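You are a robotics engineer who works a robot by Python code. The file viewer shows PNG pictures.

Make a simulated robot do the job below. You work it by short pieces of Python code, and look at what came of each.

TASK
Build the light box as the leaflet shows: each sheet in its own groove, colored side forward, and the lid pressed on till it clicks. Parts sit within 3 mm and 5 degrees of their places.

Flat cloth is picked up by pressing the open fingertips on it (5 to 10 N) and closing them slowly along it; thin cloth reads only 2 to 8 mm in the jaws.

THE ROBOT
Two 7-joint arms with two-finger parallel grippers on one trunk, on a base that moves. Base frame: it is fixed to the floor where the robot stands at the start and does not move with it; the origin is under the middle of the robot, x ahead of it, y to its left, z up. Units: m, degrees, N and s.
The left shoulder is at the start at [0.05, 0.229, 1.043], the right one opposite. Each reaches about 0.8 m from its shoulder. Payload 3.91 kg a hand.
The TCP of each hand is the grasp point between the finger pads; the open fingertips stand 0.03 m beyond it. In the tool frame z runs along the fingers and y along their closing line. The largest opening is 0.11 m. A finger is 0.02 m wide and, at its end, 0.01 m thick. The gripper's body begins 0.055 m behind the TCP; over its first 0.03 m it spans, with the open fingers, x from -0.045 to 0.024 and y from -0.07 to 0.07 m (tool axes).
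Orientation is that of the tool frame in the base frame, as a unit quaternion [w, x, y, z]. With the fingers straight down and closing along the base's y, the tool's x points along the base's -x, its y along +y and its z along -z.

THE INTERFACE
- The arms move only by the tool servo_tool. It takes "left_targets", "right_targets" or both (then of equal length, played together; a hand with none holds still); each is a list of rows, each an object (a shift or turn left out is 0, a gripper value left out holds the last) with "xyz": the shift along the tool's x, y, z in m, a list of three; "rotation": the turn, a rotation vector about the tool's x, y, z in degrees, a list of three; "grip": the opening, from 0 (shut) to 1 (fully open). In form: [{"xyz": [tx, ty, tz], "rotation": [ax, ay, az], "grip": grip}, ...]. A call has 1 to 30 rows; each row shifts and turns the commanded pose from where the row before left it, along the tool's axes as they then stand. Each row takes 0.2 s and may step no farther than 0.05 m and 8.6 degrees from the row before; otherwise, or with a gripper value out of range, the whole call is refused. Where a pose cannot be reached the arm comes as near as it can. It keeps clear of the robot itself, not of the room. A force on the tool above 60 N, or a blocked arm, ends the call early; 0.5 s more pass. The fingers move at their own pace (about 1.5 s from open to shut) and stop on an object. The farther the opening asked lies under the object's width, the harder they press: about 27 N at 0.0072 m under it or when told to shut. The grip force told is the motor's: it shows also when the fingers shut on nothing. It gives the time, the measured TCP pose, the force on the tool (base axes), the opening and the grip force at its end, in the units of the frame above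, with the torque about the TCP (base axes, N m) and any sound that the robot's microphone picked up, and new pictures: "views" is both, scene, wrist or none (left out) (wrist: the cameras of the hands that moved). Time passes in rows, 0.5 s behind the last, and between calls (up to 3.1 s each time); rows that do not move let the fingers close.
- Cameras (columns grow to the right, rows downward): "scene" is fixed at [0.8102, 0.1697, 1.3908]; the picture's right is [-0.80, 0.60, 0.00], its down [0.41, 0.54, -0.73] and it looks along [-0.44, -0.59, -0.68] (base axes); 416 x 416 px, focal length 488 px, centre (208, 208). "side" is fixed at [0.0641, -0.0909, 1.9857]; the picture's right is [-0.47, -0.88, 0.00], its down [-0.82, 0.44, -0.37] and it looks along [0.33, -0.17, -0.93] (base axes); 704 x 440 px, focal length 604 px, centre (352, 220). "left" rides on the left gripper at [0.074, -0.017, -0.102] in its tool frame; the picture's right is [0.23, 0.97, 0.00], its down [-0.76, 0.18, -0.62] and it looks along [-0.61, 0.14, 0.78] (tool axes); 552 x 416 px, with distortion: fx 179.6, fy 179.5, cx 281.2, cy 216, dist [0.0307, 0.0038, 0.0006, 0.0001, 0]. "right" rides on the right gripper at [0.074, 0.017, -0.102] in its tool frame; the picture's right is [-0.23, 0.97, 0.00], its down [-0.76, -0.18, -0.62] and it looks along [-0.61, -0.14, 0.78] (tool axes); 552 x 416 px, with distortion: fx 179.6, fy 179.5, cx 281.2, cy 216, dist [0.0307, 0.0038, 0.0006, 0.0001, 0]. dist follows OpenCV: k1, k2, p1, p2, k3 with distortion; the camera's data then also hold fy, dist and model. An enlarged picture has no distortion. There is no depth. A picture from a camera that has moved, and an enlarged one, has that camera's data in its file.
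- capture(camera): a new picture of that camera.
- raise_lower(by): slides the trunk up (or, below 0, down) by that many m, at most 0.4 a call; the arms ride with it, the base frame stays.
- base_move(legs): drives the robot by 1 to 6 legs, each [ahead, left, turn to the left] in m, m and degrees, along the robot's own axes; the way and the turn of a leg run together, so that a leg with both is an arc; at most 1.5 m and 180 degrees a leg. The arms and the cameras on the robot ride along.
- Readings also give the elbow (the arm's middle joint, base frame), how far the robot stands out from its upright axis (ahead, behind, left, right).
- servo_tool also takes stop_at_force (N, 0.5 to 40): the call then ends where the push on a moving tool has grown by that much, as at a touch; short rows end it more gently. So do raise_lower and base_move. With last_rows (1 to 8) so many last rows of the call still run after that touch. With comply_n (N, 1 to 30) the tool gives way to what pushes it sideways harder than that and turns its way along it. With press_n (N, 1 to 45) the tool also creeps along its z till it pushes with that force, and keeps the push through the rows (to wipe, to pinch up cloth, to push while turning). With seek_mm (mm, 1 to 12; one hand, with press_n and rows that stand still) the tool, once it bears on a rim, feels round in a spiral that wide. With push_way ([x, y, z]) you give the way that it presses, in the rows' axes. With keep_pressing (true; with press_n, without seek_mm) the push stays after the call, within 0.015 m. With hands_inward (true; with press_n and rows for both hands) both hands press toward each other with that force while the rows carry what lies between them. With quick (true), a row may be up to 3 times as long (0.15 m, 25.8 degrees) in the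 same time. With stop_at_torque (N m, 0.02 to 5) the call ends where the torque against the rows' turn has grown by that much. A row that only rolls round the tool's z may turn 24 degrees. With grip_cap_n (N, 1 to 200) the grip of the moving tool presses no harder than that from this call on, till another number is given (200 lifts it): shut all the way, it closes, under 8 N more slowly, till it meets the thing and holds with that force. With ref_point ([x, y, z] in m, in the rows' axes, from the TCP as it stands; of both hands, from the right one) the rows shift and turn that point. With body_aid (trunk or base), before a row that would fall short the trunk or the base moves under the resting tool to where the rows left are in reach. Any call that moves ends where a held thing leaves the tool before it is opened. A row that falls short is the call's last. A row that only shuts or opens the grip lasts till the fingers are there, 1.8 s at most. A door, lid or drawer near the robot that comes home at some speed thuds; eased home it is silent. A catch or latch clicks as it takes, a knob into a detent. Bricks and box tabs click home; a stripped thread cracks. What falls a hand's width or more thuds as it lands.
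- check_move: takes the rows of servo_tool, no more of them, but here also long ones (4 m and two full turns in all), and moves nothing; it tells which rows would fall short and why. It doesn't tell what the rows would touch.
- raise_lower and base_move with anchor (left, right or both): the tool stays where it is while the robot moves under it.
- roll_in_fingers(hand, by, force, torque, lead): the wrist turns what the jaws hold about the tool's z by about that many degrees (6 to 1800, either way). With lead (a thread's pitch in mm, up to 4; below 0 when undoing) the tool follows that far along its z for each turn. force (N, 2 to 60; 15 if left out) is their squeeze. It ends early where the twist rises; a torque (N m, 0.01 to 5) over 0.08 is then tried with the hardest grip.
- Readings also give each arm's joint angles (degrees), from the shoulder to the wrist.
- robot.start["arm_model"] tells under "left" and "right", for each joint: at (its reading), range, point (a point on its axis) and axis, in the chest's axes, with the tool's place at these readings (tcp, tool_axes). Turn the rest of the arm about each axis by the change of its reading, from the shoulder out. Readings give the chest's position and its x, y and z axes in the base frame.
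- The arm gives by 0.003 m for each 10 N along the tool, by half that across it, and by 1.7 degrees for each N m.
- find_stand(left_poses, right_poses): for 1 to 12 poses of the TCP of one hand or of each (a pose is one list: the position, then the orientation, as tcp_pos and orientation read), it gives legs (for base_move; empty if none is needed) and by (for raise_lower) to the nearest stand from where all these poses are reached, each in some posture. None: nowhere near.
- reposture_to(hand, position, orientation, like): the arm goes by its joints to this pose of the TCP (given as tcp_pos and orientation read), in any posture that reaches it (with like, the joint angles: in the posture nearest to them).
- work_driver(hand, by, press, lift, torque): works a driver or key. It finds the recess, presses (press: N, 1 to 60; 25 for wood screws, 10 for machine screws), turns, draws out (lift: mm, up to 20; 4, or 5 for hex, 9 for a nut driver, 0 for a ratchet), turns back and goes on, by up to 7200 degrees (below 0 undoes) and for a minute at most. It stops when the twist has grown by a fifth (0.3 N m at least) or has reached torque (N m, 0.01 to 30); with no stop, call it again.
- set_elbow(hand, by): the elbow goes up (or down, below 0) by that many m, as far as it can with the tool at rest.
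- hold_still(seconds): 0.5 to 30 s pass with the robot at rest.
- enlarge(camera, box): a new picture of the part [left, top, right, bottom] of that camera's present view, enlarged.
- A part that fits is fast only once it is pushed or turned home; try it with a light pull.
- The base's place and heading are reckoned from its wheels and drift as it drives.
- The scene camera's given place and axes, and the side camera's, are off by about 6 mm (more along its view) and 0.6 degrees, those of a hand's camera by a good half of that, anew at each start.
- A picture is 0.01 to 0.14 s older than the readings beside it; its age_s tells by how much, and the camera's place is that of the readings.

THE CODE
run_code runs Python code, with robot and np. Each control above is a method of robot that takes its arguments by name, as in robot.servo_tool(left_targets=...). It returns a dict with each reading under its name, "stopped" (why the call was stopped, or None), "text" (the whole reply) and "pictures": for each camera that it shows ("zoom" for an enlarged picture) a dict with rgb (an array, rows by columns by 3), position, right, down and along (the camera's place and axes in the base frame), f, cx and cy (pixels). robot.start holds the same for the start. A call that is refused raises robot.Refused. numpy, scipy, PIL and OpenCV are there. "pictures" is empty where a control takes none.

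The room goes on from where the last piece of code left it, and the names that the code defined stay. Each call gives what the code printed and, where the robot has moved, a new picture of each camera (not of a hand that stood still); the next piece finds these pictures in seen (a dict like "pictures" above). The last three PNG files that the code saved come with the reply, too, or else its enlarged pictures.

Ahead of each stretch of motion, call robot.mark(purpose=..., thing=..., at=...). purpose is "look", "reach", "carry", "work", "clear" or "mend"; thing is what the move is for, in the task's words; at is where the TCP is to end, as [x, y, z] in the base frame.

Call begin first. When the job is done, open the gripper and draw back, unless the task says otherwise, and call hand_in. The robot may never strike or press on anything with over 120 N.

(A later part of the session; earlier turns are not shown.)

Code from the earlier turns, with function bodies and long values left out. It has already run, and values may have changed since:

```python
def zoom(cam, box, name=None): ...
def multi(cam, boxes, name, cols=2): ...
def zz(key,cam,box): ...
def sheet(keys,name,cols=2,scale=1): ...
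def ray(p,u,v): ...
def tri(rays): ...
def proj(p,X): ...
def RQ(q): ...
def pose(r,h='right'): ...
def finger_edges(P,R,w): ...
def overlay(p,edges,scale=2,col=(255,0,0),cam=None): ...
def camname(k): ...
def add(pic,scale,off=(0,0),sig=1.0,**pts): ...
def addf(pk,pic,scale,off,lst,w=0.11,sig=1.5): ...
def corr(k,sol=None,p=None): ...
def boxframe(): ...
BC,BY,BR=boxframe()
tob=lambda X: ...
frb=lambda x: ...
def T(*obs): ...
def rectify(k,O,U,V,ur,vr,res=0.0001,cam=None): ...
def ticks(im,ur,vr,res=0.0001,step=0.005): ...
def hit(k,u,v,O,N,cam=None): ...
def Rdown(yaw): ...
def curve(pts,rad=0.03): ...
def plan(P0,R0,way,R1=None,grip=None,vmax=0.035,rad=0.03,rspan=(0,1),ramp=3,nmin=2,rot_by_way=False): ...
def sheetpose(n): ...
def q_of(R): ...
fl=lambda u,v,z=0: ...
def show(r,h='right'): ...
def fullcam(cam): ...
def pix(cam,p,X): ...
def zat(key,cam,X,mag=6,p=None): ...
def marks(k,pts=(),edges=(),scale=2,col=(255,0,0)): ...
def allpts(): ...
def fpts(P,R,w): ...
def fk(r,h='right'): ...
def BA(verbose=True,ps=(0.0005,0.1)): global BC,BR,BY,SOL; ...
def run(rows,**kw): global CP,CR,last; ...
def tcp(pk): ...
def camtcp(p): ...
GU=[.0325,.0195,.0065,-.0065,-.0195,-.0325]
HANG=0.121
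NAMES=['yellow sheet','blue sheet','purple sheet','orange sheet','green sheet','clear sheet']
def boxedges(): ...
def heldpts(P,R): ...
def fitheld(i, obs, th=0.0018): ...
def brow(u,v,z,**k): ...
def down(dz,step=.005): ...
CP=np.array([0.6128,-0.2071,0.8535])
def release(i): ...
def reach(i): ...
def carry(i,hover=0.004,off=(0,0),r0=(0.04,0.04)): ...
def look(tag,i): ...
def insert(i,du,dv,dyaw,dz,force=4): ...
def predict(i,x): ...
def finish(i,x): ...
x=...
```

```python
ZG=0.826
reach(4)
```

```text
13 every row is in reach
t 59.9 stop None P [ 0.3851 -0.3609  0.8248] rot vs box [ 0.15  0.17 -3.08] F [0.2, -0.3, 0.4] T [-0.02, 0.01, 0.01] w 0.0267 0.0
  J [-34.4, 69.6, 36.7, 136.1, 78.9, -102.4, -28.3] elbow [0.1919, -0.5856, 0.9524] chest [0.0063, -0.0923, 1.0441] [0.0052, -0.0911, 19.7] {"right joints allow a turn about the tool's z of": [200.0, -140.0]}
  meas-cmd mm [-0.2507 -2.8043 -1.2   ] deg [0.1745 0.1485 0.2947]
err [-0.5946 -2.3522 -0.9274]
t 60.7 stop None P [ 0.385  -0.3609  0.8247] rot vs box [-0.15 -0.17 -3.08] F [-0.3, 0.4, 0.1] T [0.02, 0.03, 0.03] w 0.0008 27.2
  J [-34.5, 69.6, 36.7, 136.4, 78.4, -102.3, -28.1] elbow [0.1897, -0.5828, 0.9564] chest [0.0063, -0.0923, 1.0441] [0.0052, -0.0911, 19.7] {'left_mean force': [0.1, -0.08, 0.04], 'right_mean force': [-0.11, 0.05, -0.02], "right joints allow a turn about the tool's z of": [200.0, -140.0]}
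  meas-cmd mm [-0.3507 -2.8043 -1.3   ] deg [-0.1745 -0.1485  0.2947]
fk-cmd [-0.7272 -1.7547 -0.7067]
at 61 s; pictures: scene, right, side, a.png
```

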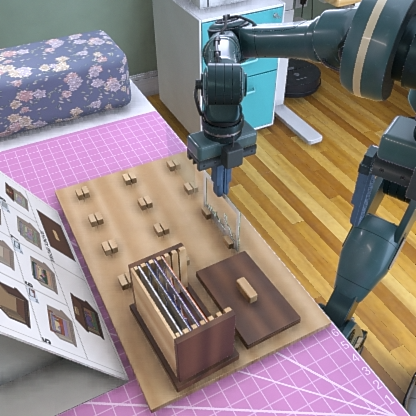

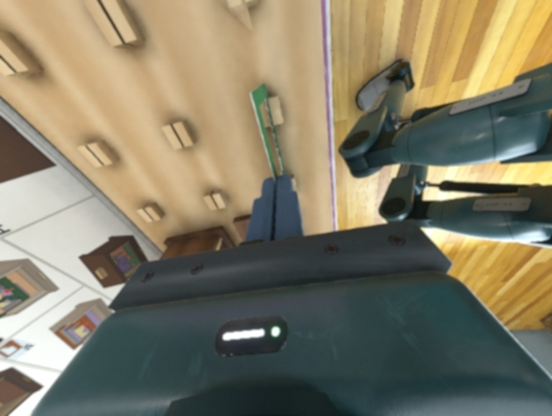

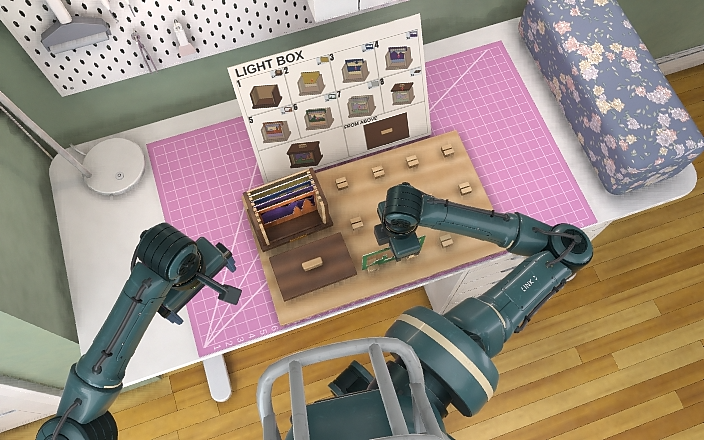

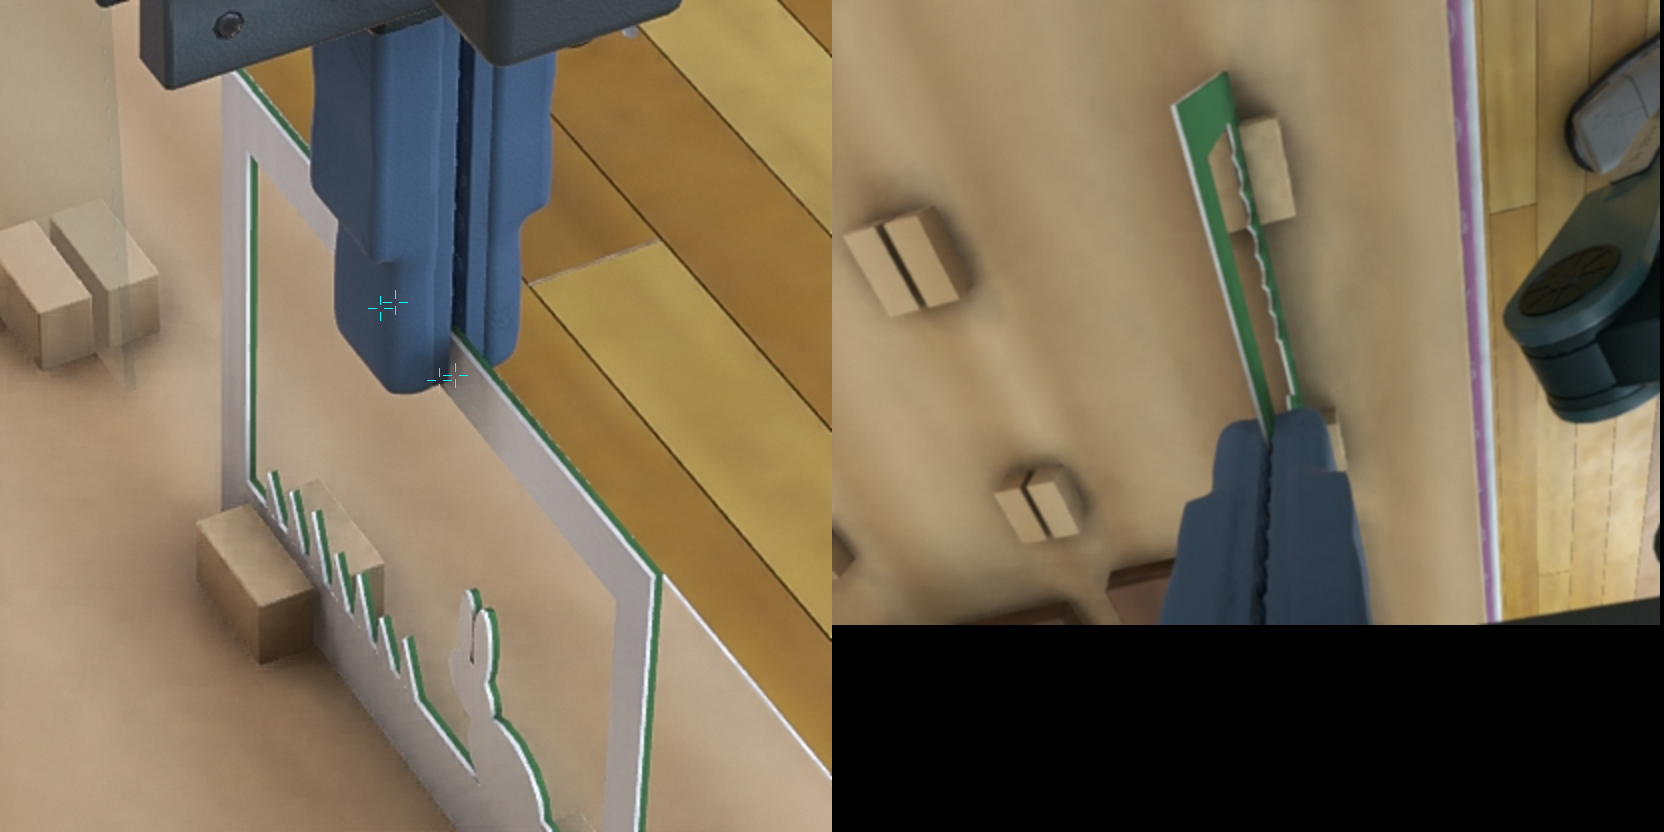

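```python
carry(4,hover=0.005,off=(-.0005,-.0013),r0=(0.08,0.08)); look('8',4)
```

```text
17 every row is in reach
t 64.4 stop None P [ 0.5605 -0.2032  0.9475] rot vs box [-0.08 -0.09 -0.07] F [0.9, 0.3, -0.6] T [-0.02, 0.02, -0.01] w 0.0008 27.0
  J [-50.1, 133.0, 49.6, 93.2, 115.7, -80.6, -29.8] elbow [0.3733, -0.4318, 1.175] chest [0.0063, -0.0923, 1.0438] [0.0052, -0.0911, 19.7] {"right joints allow a turn about the tool's z of": [210.0, -140.0]}
  meas-cmd mm [-0.0379 -0.2218 -0.1514] deg [-0.0851 -0.0767  0.028 ]
tcp [-20.0151  -1.5245 125.8486] fk [-19.8471  -1.3284 124.1922] cam [-17.2565   0.1623 123.6486] cmd [-20.   -1.3 126. ]
at 64 s; pictures: scene, right, side, a.png, b.png, c.png
```

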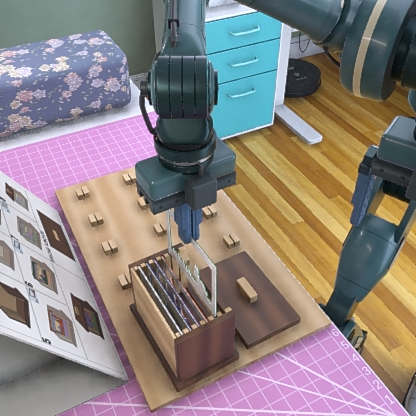

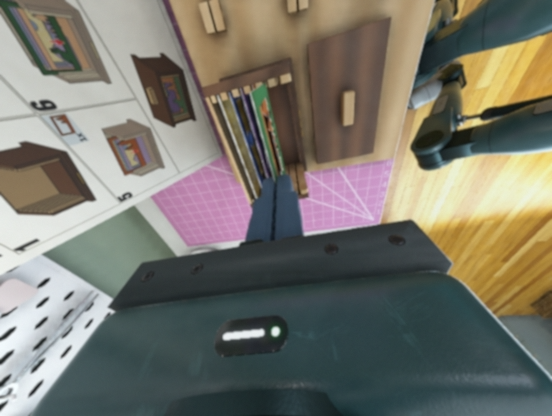

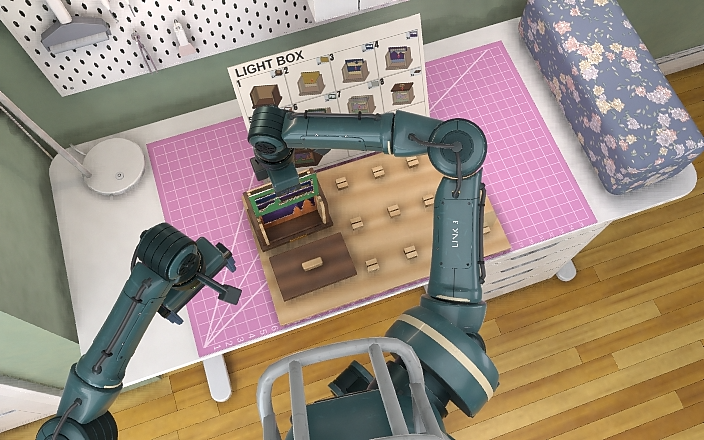

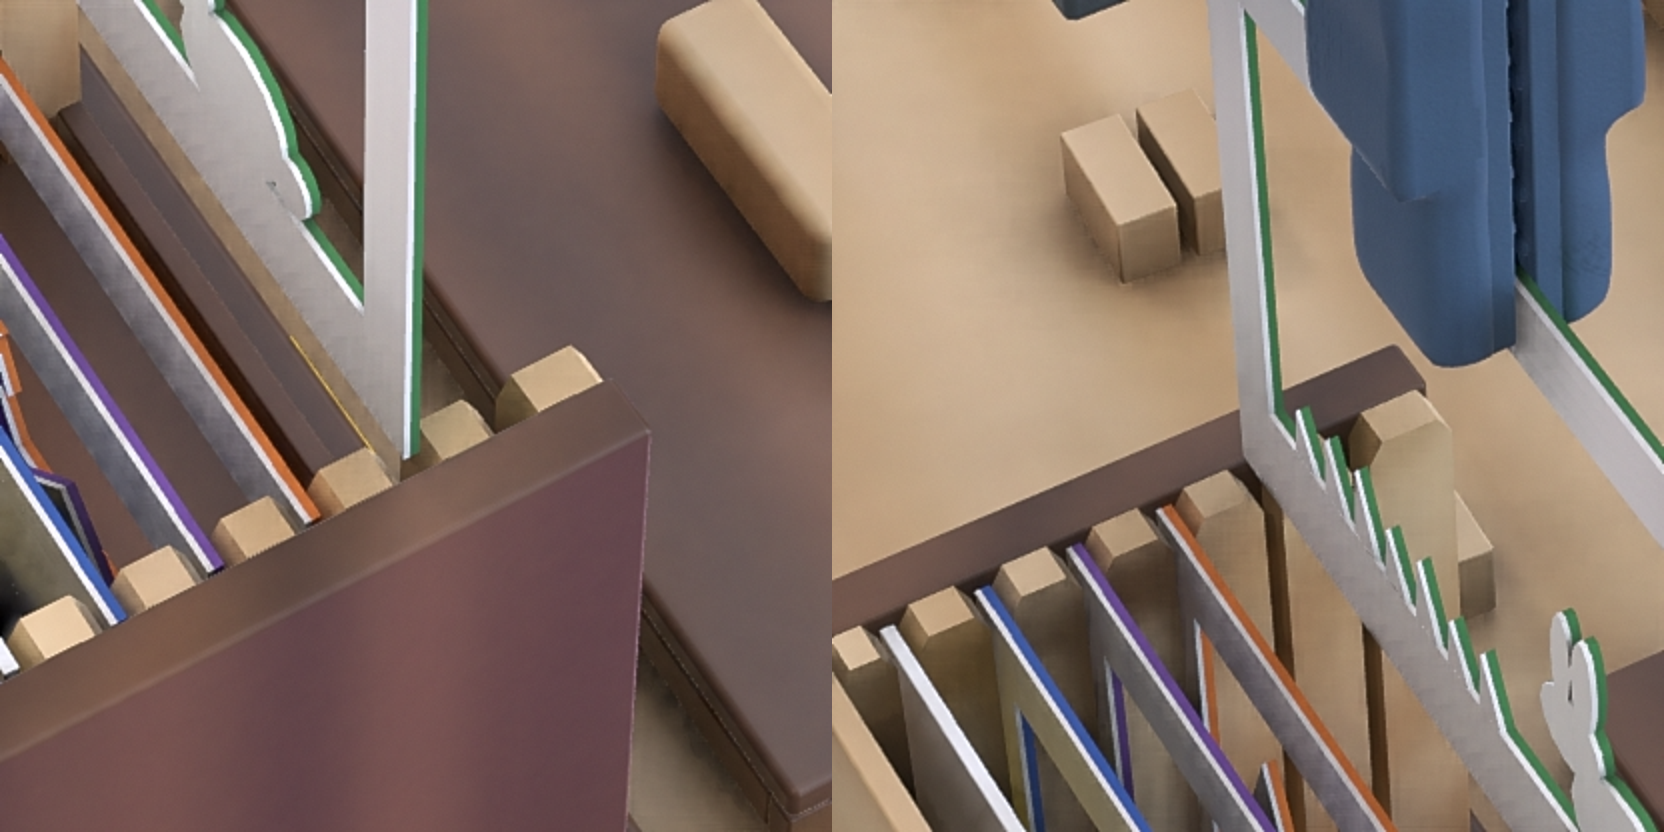

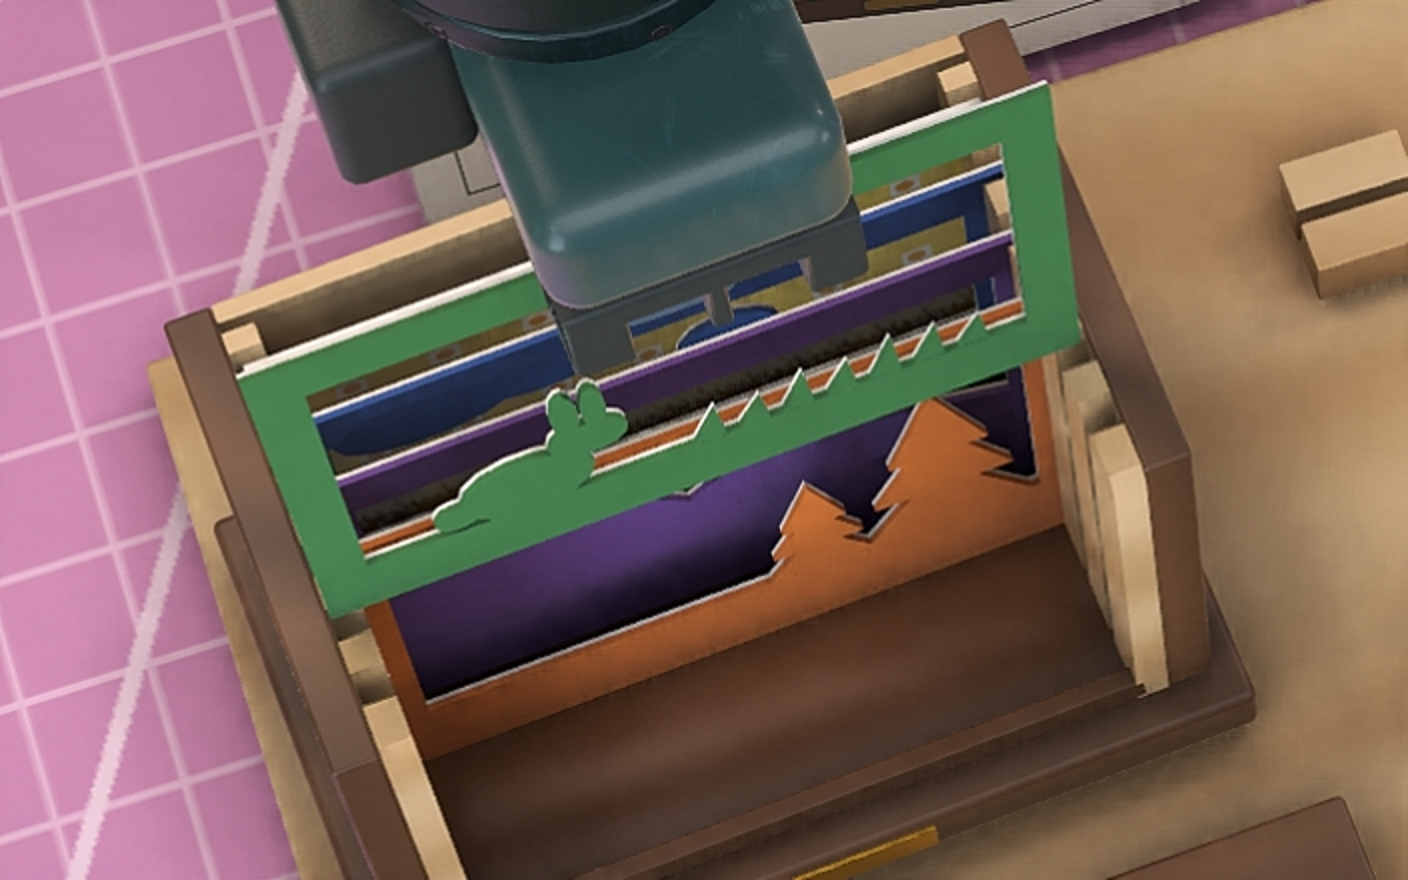

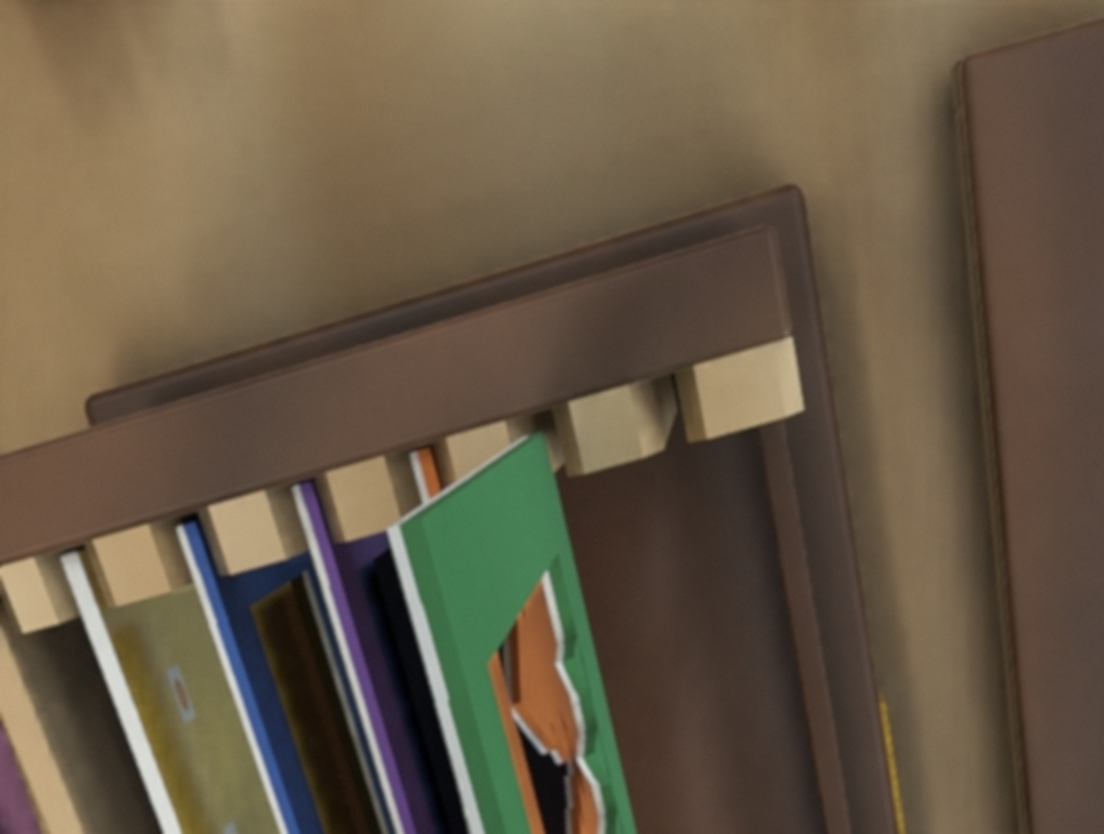

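```python
def predict(i,x):
    p=(x[:2]-[GU[i],0])+tob(CP)[:2]+np.array([-.0001,-.0003])-tob(fk(last)[0])[:2]; print('predicted settled offset mm',p*1000); return p
x=fitheld(4,[('sd_8','TL',1,236,374),('sd_8','TR',1,1046,80),('sd_8','BL',-1,331,618),('sd_8','BR',-1,1079,344),('sc_8L','BL',1,404,460),('sc_8L','BL',-1,419,454),('sc_8R','BR',1,412,454)],th=.002)
finish(4,x)
```

```text
off groove mm [0.6682 0.7201 3.4742] rot deg [ 0.0917 -0.1347 -0.2167] res [-0.5  0.1 -0.8  0.4  0.   0.4  0.7 -0.5 -0.4 -0.3 -0.5 -1.   0.6  1.2]
predicted settled offset mm [0.4153 0.4485]
trim mm [-0.5544 -0.5979]
t 69.4 stop stopped in row 22 (right hand): the force on the tool changed by as much as was asked; the commanded pose now lies on the row's line, as far along as the tool got P [ 0.5604 -0.2054  0.858 ] rot vs box [ 0.01 -0.16 -0.07] F [0.5, -0.6, 0.1] T [0.04, 0.0, 0.05] w 0.0008 26.8
  J [-58.1, 132.7, 45.4, 96.2, 110.0, -69.1, -27.5] elbow [0.3866, -0.43, 1.1481] chest [0.0063, -0.0923, 1.0438] [0.0051, -0.0911, 19.7] {"right joints allow a turn about the tool's z of": [210.0, -140.0], 'stopped in row 22 (right hand)': "the force on the tool changed by as much as was asked; the commanded pose now lies on the row's line, as far along as the tool got"}
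  meas-cmd mm [ 0.4743 -1.8833  5.8486] deg [-0.0083 -0.1618 -0.0587]
tcp [-19.8907  -3.7233  36.3486] fk [-20.5109  -3.1943  36.2553] cmd [-19.8907  -3.7233  36.3486]
at 69 s; pictures: scene, right, side, a.png
```

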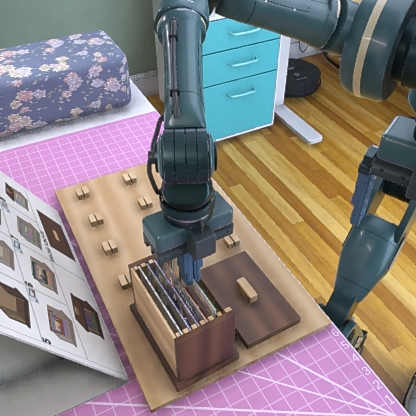

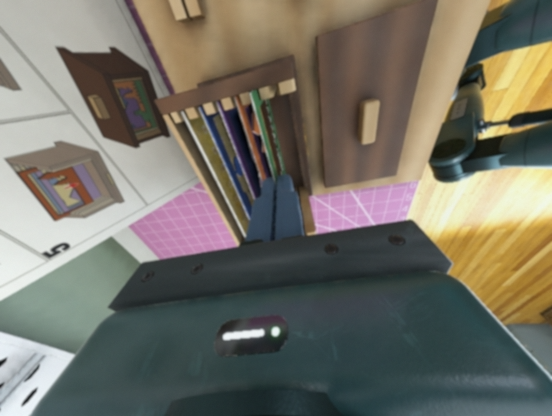

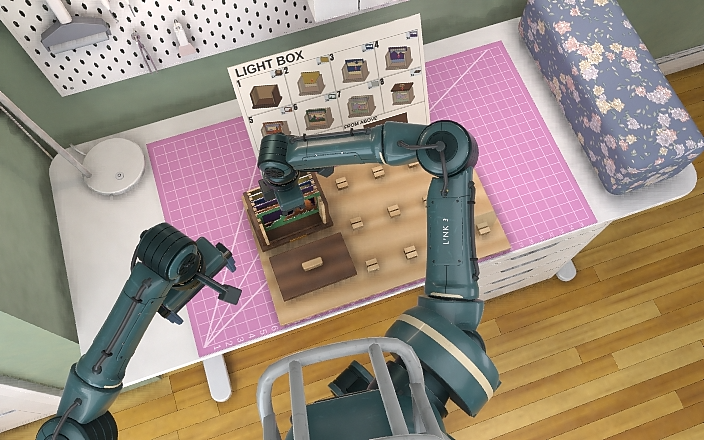

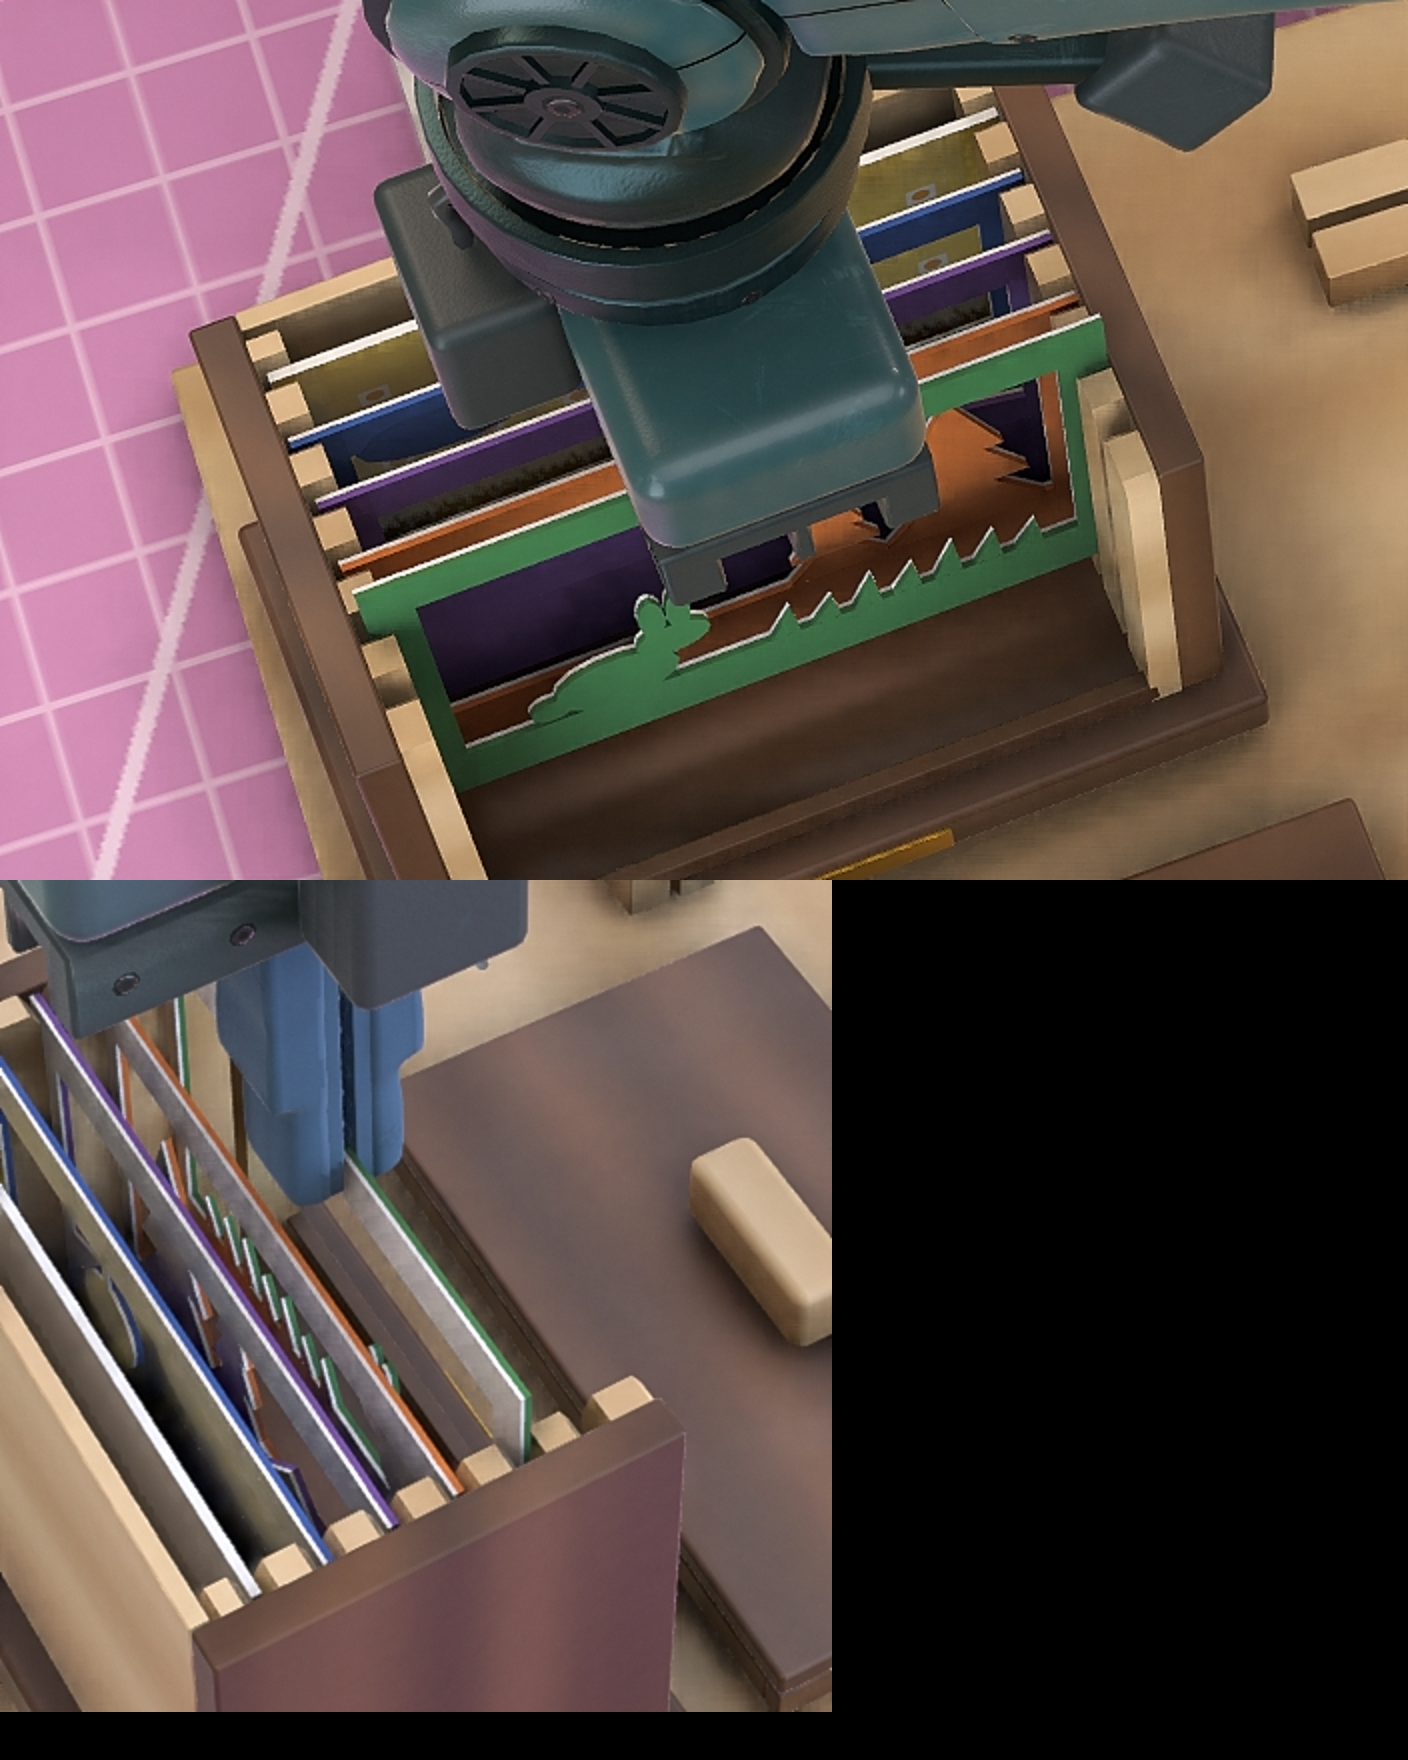

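```python
CP=frb([-.02055,-.0019,.0366]); CR=Rdown(BY-np.radians(0.013))
run([brow(0,.0004,-.003),brow(0,0,-.003)],stop_at_force=5)
if not last['stopped']: release(4)
```

```text
t 70.2 stop None P [ 0.5603 -0.2056  0.8525] rot vs box [ 0.01 -0.16 -0.07] F [0.5, 0.3, -0.6] T [-0.01, -0.02, 0.02] w 0.0008 27.2
  J [-58.8, 132.9, 45.2, 96.1, 109.7, -68.4, -27.4] elbow [0.391, -0.4304, 1.1455] chest [0.0063, -0.0923, 1.0438] [0.0052, -0.0911, 19.7] {"right joints allow a turn about the tool's z of": [210.0, -140.0]}
  meas-cmd mm [ 0.3296 -2.4788  0.2486] deg [-0.0083 -0.1618 -0.059 ]
t 70.9 stop None P [ 0.5603 -0.2056  0.8524] rot vs box [-0.08 -0.09 -0.07] F [0.4, -0.7, 0.0] T [0.02, 0.01, -0.02] w 0.0076 0.0
  J [-58.8, 132.9, 45.2, 96.1, 109.7, -68.4, -27.4] elbow [0.391, -0.4304, 1.1455] chest [0.0063, -0.0923, 1.0438] [0.0052, -0.0911, 19.7] {'left_mean force': [0.07, -0.23, -0.08], 'right_mean force': [0.06, -0.22, 0.04], "right joints allow a turn about the tool's z of": [210.0, -140.0]}
  meas-cmd mm [ 0.3296 -2.4788  0.1486] deg [-0.085  -0.0767 -0.059 ]
[]
at 71 s; pictures: scene, right, side, a.png
```

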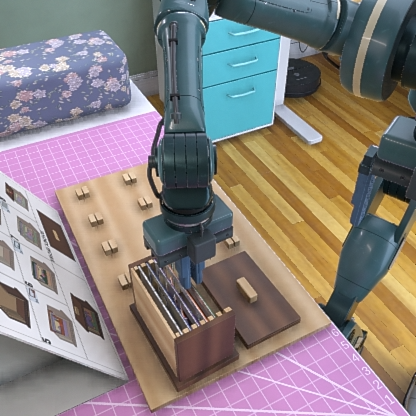

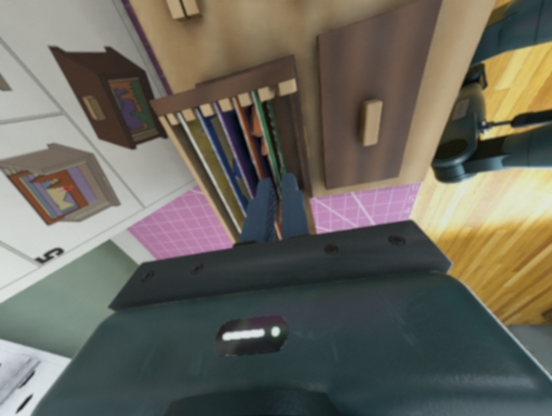

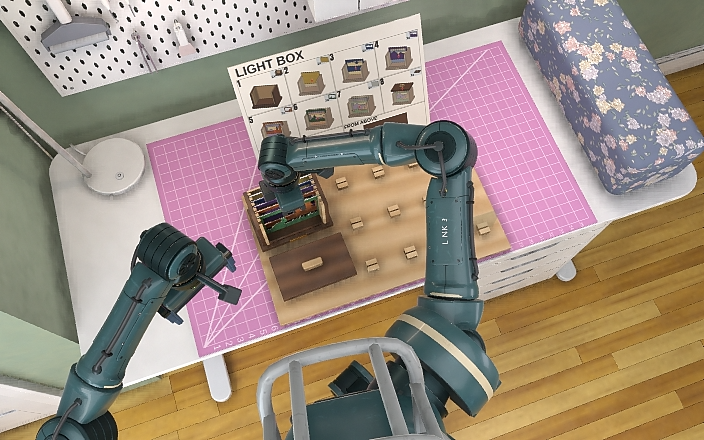

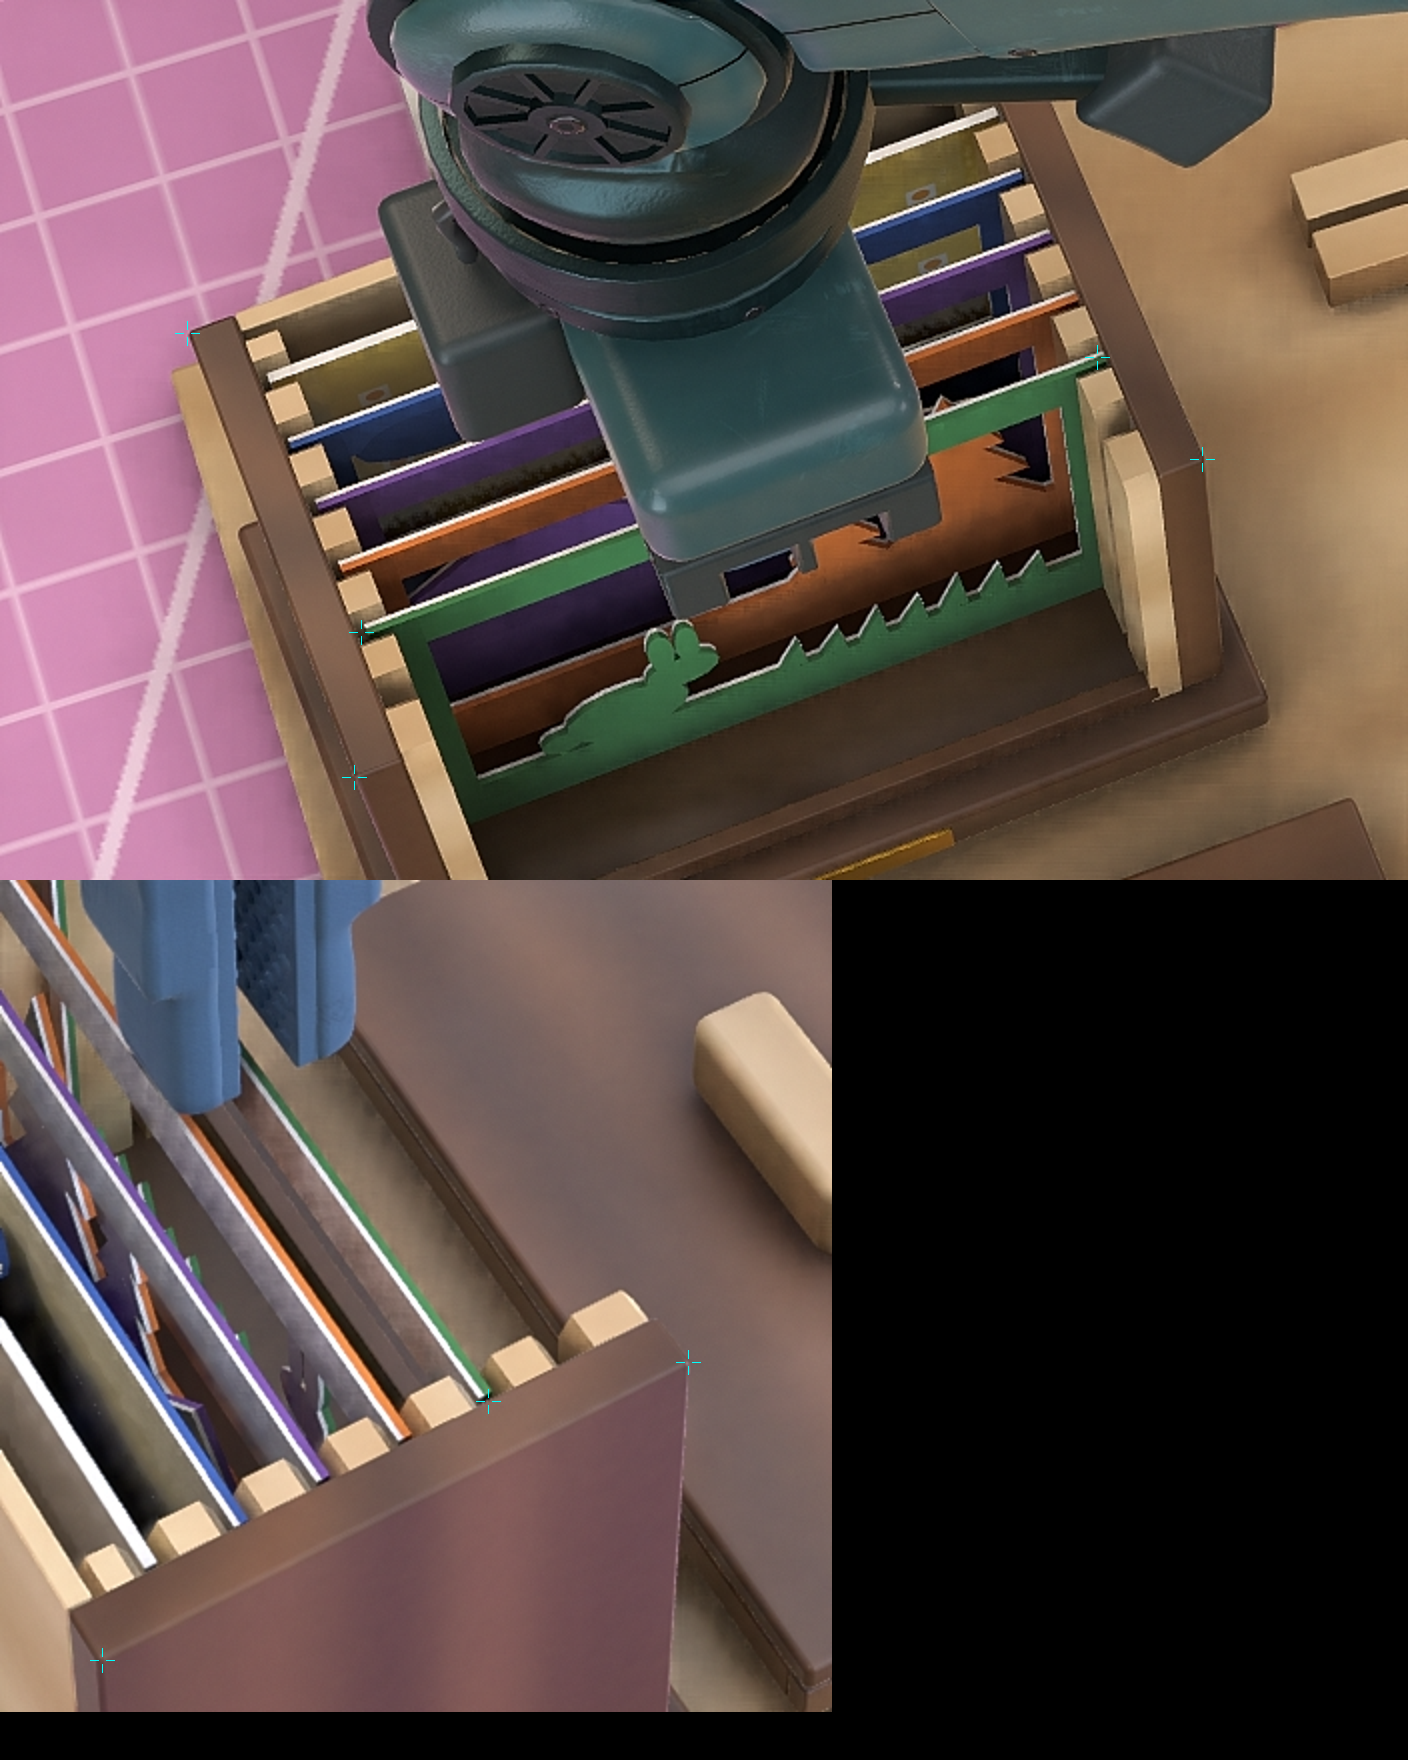

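```python
CP=CP+np.array([.0003,-.0011,0])
reach(5)
```

```text
17 every row is in reach
t 74.7 stop None P [ 0.3608 -0.5303  0.826 ] rot vs box [ 0.08  0.09 -3.33] F [-0.5, -0.1, -0.7] T [0.01, 0.0, 0.0] w 0.0268 0.1
  J [-54.6, 49.7, 69.4, 121.2, 74.7, -107.8, -68.5] elbow [0.076, -0.5734, 0.9289] chest [0.0063, -0.0923, 1.0437] [0.0052, -0.0911, 19.7] {"right joints allow a turn about the tool's z of": [240.0, -100.0]}
  meas-cmd mm [2.6563 0.8067 0.    ] deg [0.0873 0.0743 0.0459]
err [ 2.3683  0.2291 -0.1362]
t 75.7 stop None P [ 0.3597 -0.5317  0.8276] rot vs box [-0.15 -0.17 -3.24] F [-0.6, 0.4, 0.5] T [-0.03, 0.04, 0.02] w 0.001 26.4
  J [-54.6, 49.5, 69.6, 121.6, 74.4, -107.8, -68.4] elbow [0.0743, -0.5747, 0.9311] chest [0.0062, -0.0923, 1.0437] [0.0052, -0.0911, 19.7] {'left_mean force': [0.15, -0.35, 0.25], 'right_mean force': [-0.26, 0.08, 0.32], "right joints allow a turn about the tool's z of": [240.0, -100.0]}
  meas-cmd mm [ 1.5563 -0.5933  1.6   ] deg [-0.1745 -0.1485  0.1331]
fk-cmd [ 1.6737 -0.3368  0.6041]
at 76 s; pictures: scene, right, side, a.png
```

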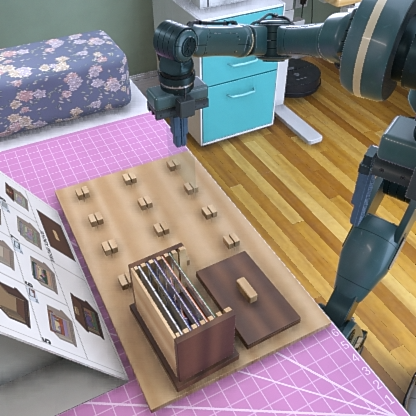

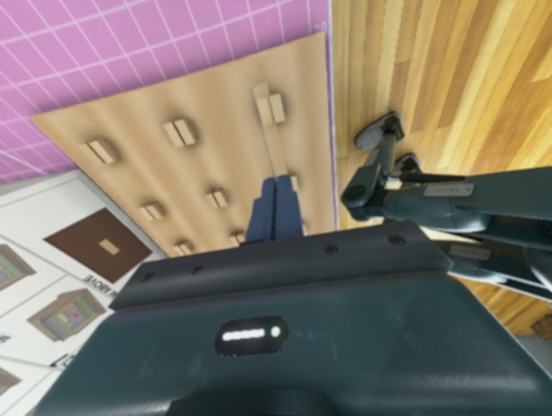

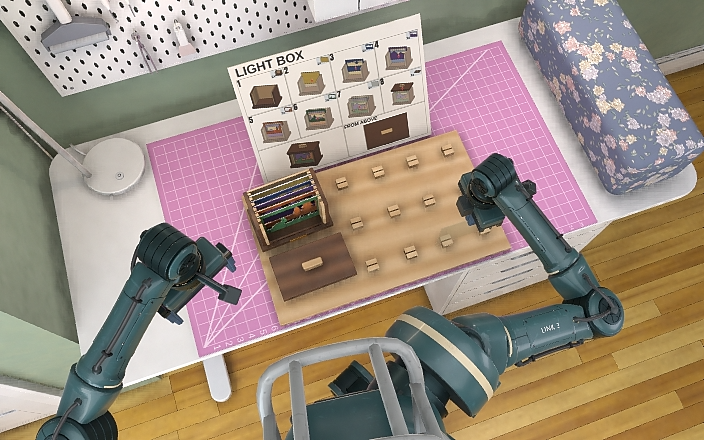

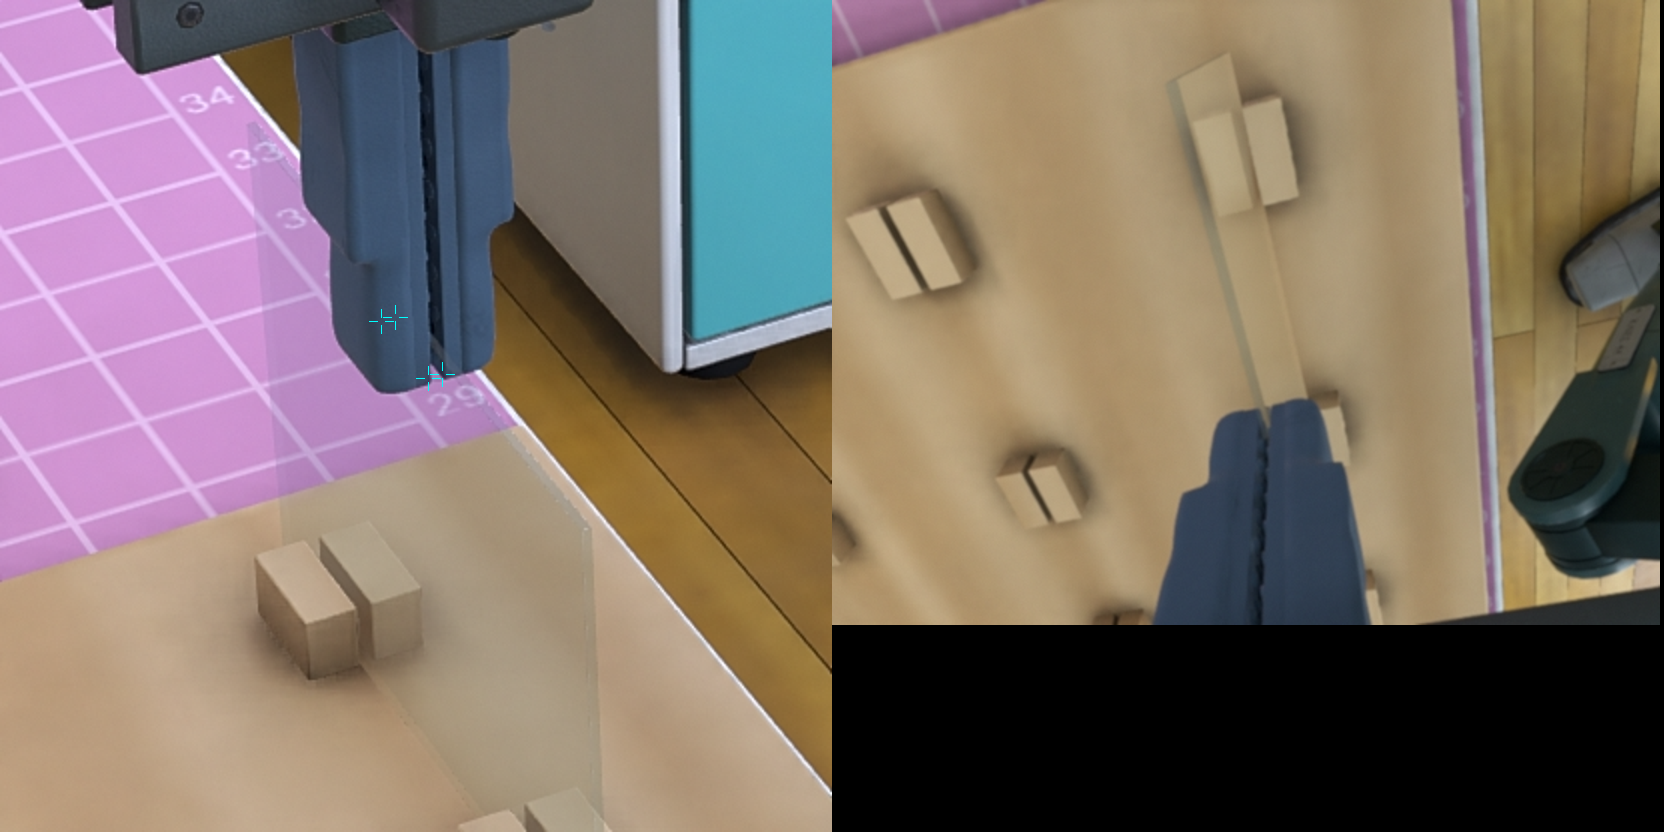

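```python
carry(5,hover=0.0065,off=(-.0005,-.0002),r0=(0.11,0.12)); look('8',5)
```

```text
21 right hand would fall short: row 6, 7 (row 6: joint 1, 6 at its end (1 is at the shoulder); short by 0.023 m and 0.0 degrees; another posture of the arm reaches the last pose; with body_aid the robot looks for a place from which the rows are in reach)
Traceback (most recent call last):
  File "code42", line 1, in <module>
    carry(5,hover=0.0065,off=(-.0005,-.0002),r0=(0.11,0.12)); look('8',5)
    ~~~~~^^^^^^^^^^^^^^^^^^^^^^^^^^^^^^^^^^^^^^^^^^^^^^^^^^^
  File "code26", line 5, in carry
    ck=robot.check_move(right_targets=rows)['text']; print(len(rows),ck); assert 'every row' in ck
                                                                                 ^^^^^^^^^^^^^^^^^
AssertionError
at 76 s; pictures: scene, side
```

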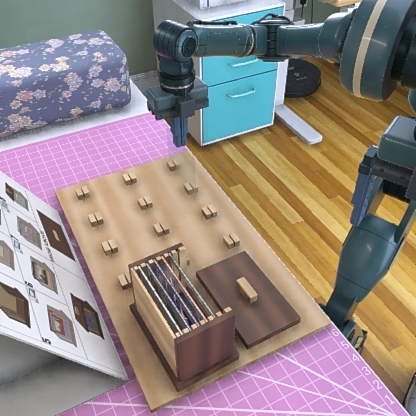

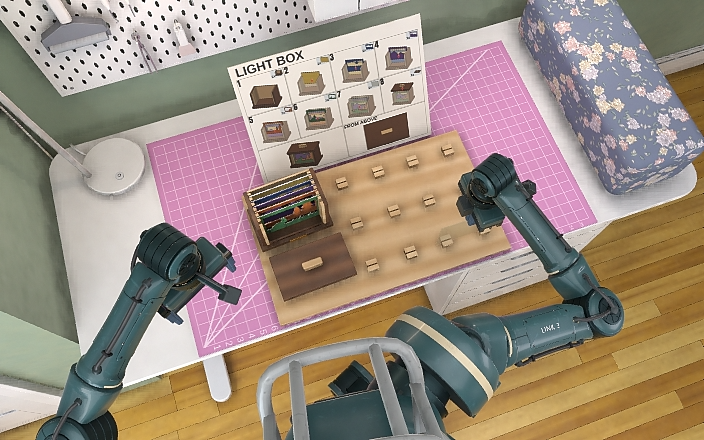

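```python
i=5; g=frb([GU[i]-.0005,-.0002,HANG+0.0065+0.005]); zt=BC[2]+HANG+0.034; R1=Rdown(BY-np.radians(0.1))
way=[[CP[0],CP[1],CP[2]+.045],[0.51,-0.42,zt],[g[0],g[1],zt],g]; rad=[(0.025,0.04),(0.07,0.07),(0.05,0.017)]
rows=plan(CP,CR,way,R1,vmax=0.03,rad=rad,rspan=(0.35,0.85),ramp=4)+[{'xyz':[0,0,.003]},{'xyz':[0,0,.002]}]
print(len(rows),robot.check_move(right_targets=rows)['text'])
C,s=curve([CP]+way,rad); b=np.array([tob(p) for p in C]); print(np.round(np.c_[b[:,0],b[:,1]+.069,b[:,2]-.123][::3]*1000))
```

```text
22 every row is in reach
[[-188. -279. -119.]
 [-187. -279.  -92.]
 [-185. -276.  -81.]
 [-179. -272.  -72.]
 [-172. -265.  -63.]
 [-162. -256.  -54.]
 [ -81. -182.    7.]
 [ -66. -161.   18.]
 [ -55. -138.   26.]
 [ -47. -112.   30.]
 [ -43.  -84.   32.]
 [ -36.   32.   32.]
 [ -34.   48.   30.]
 [ -34.   60.   26.]
 [ -33.   67.   22.]
 [ -33.   69.   15.]]
at 76 s; pictures: scene, side
```

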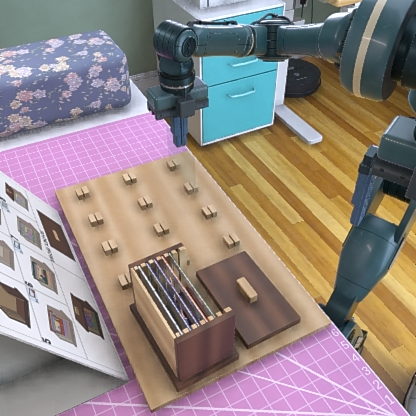

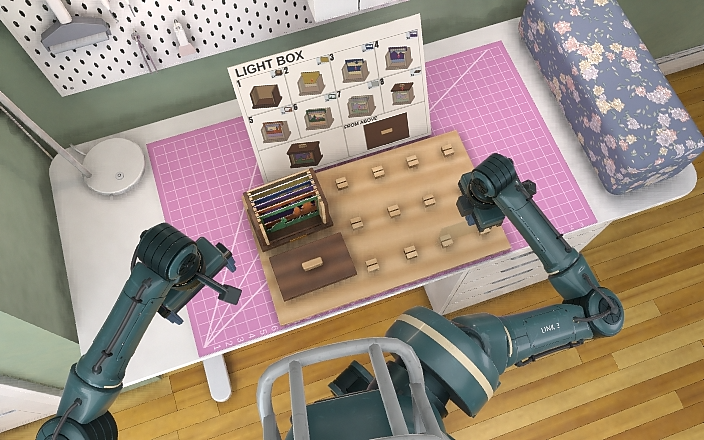

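```python
robot.mark(purpose='carry',thing=NAMES[5],at=list(frb([GU[5],0,0.030])))
run(rows); look('8',5)
```

```text
t 80.5 stop None P [ 0.5482 -0.1989  0.9505] rot vs box [-0.25  0.07 -0.32] F [1.3, 0.5, 0.2] T [-0.01, 0.03, -0.01] w 0.001 27.0
  J [-52.2, 130.8, 54.9, 95.9, 113.1, -83.6, -26.2] elbow [0.3715, -0.4407, 1.1687] chest [0.0063, -0.0923, 1.0443] [0.0052, -0.0911, 19.7] {"right joints allow a turn about the tool's z of": [210.0, -140.0]}
  meas-cmd mm [0.4826 1.6605 1.3486] deg [-0.2386  0.0935 -0.2189]
tcp [-32.689    1.501  128.8486] fk [-32.4076   0.5664 128.4108] cam [-32.082    1.1877 128.3612] cmd [-33.   -0.2 127.5]
at 80 s; pictures: scene, right, side, a.png, b.png, c.png
```

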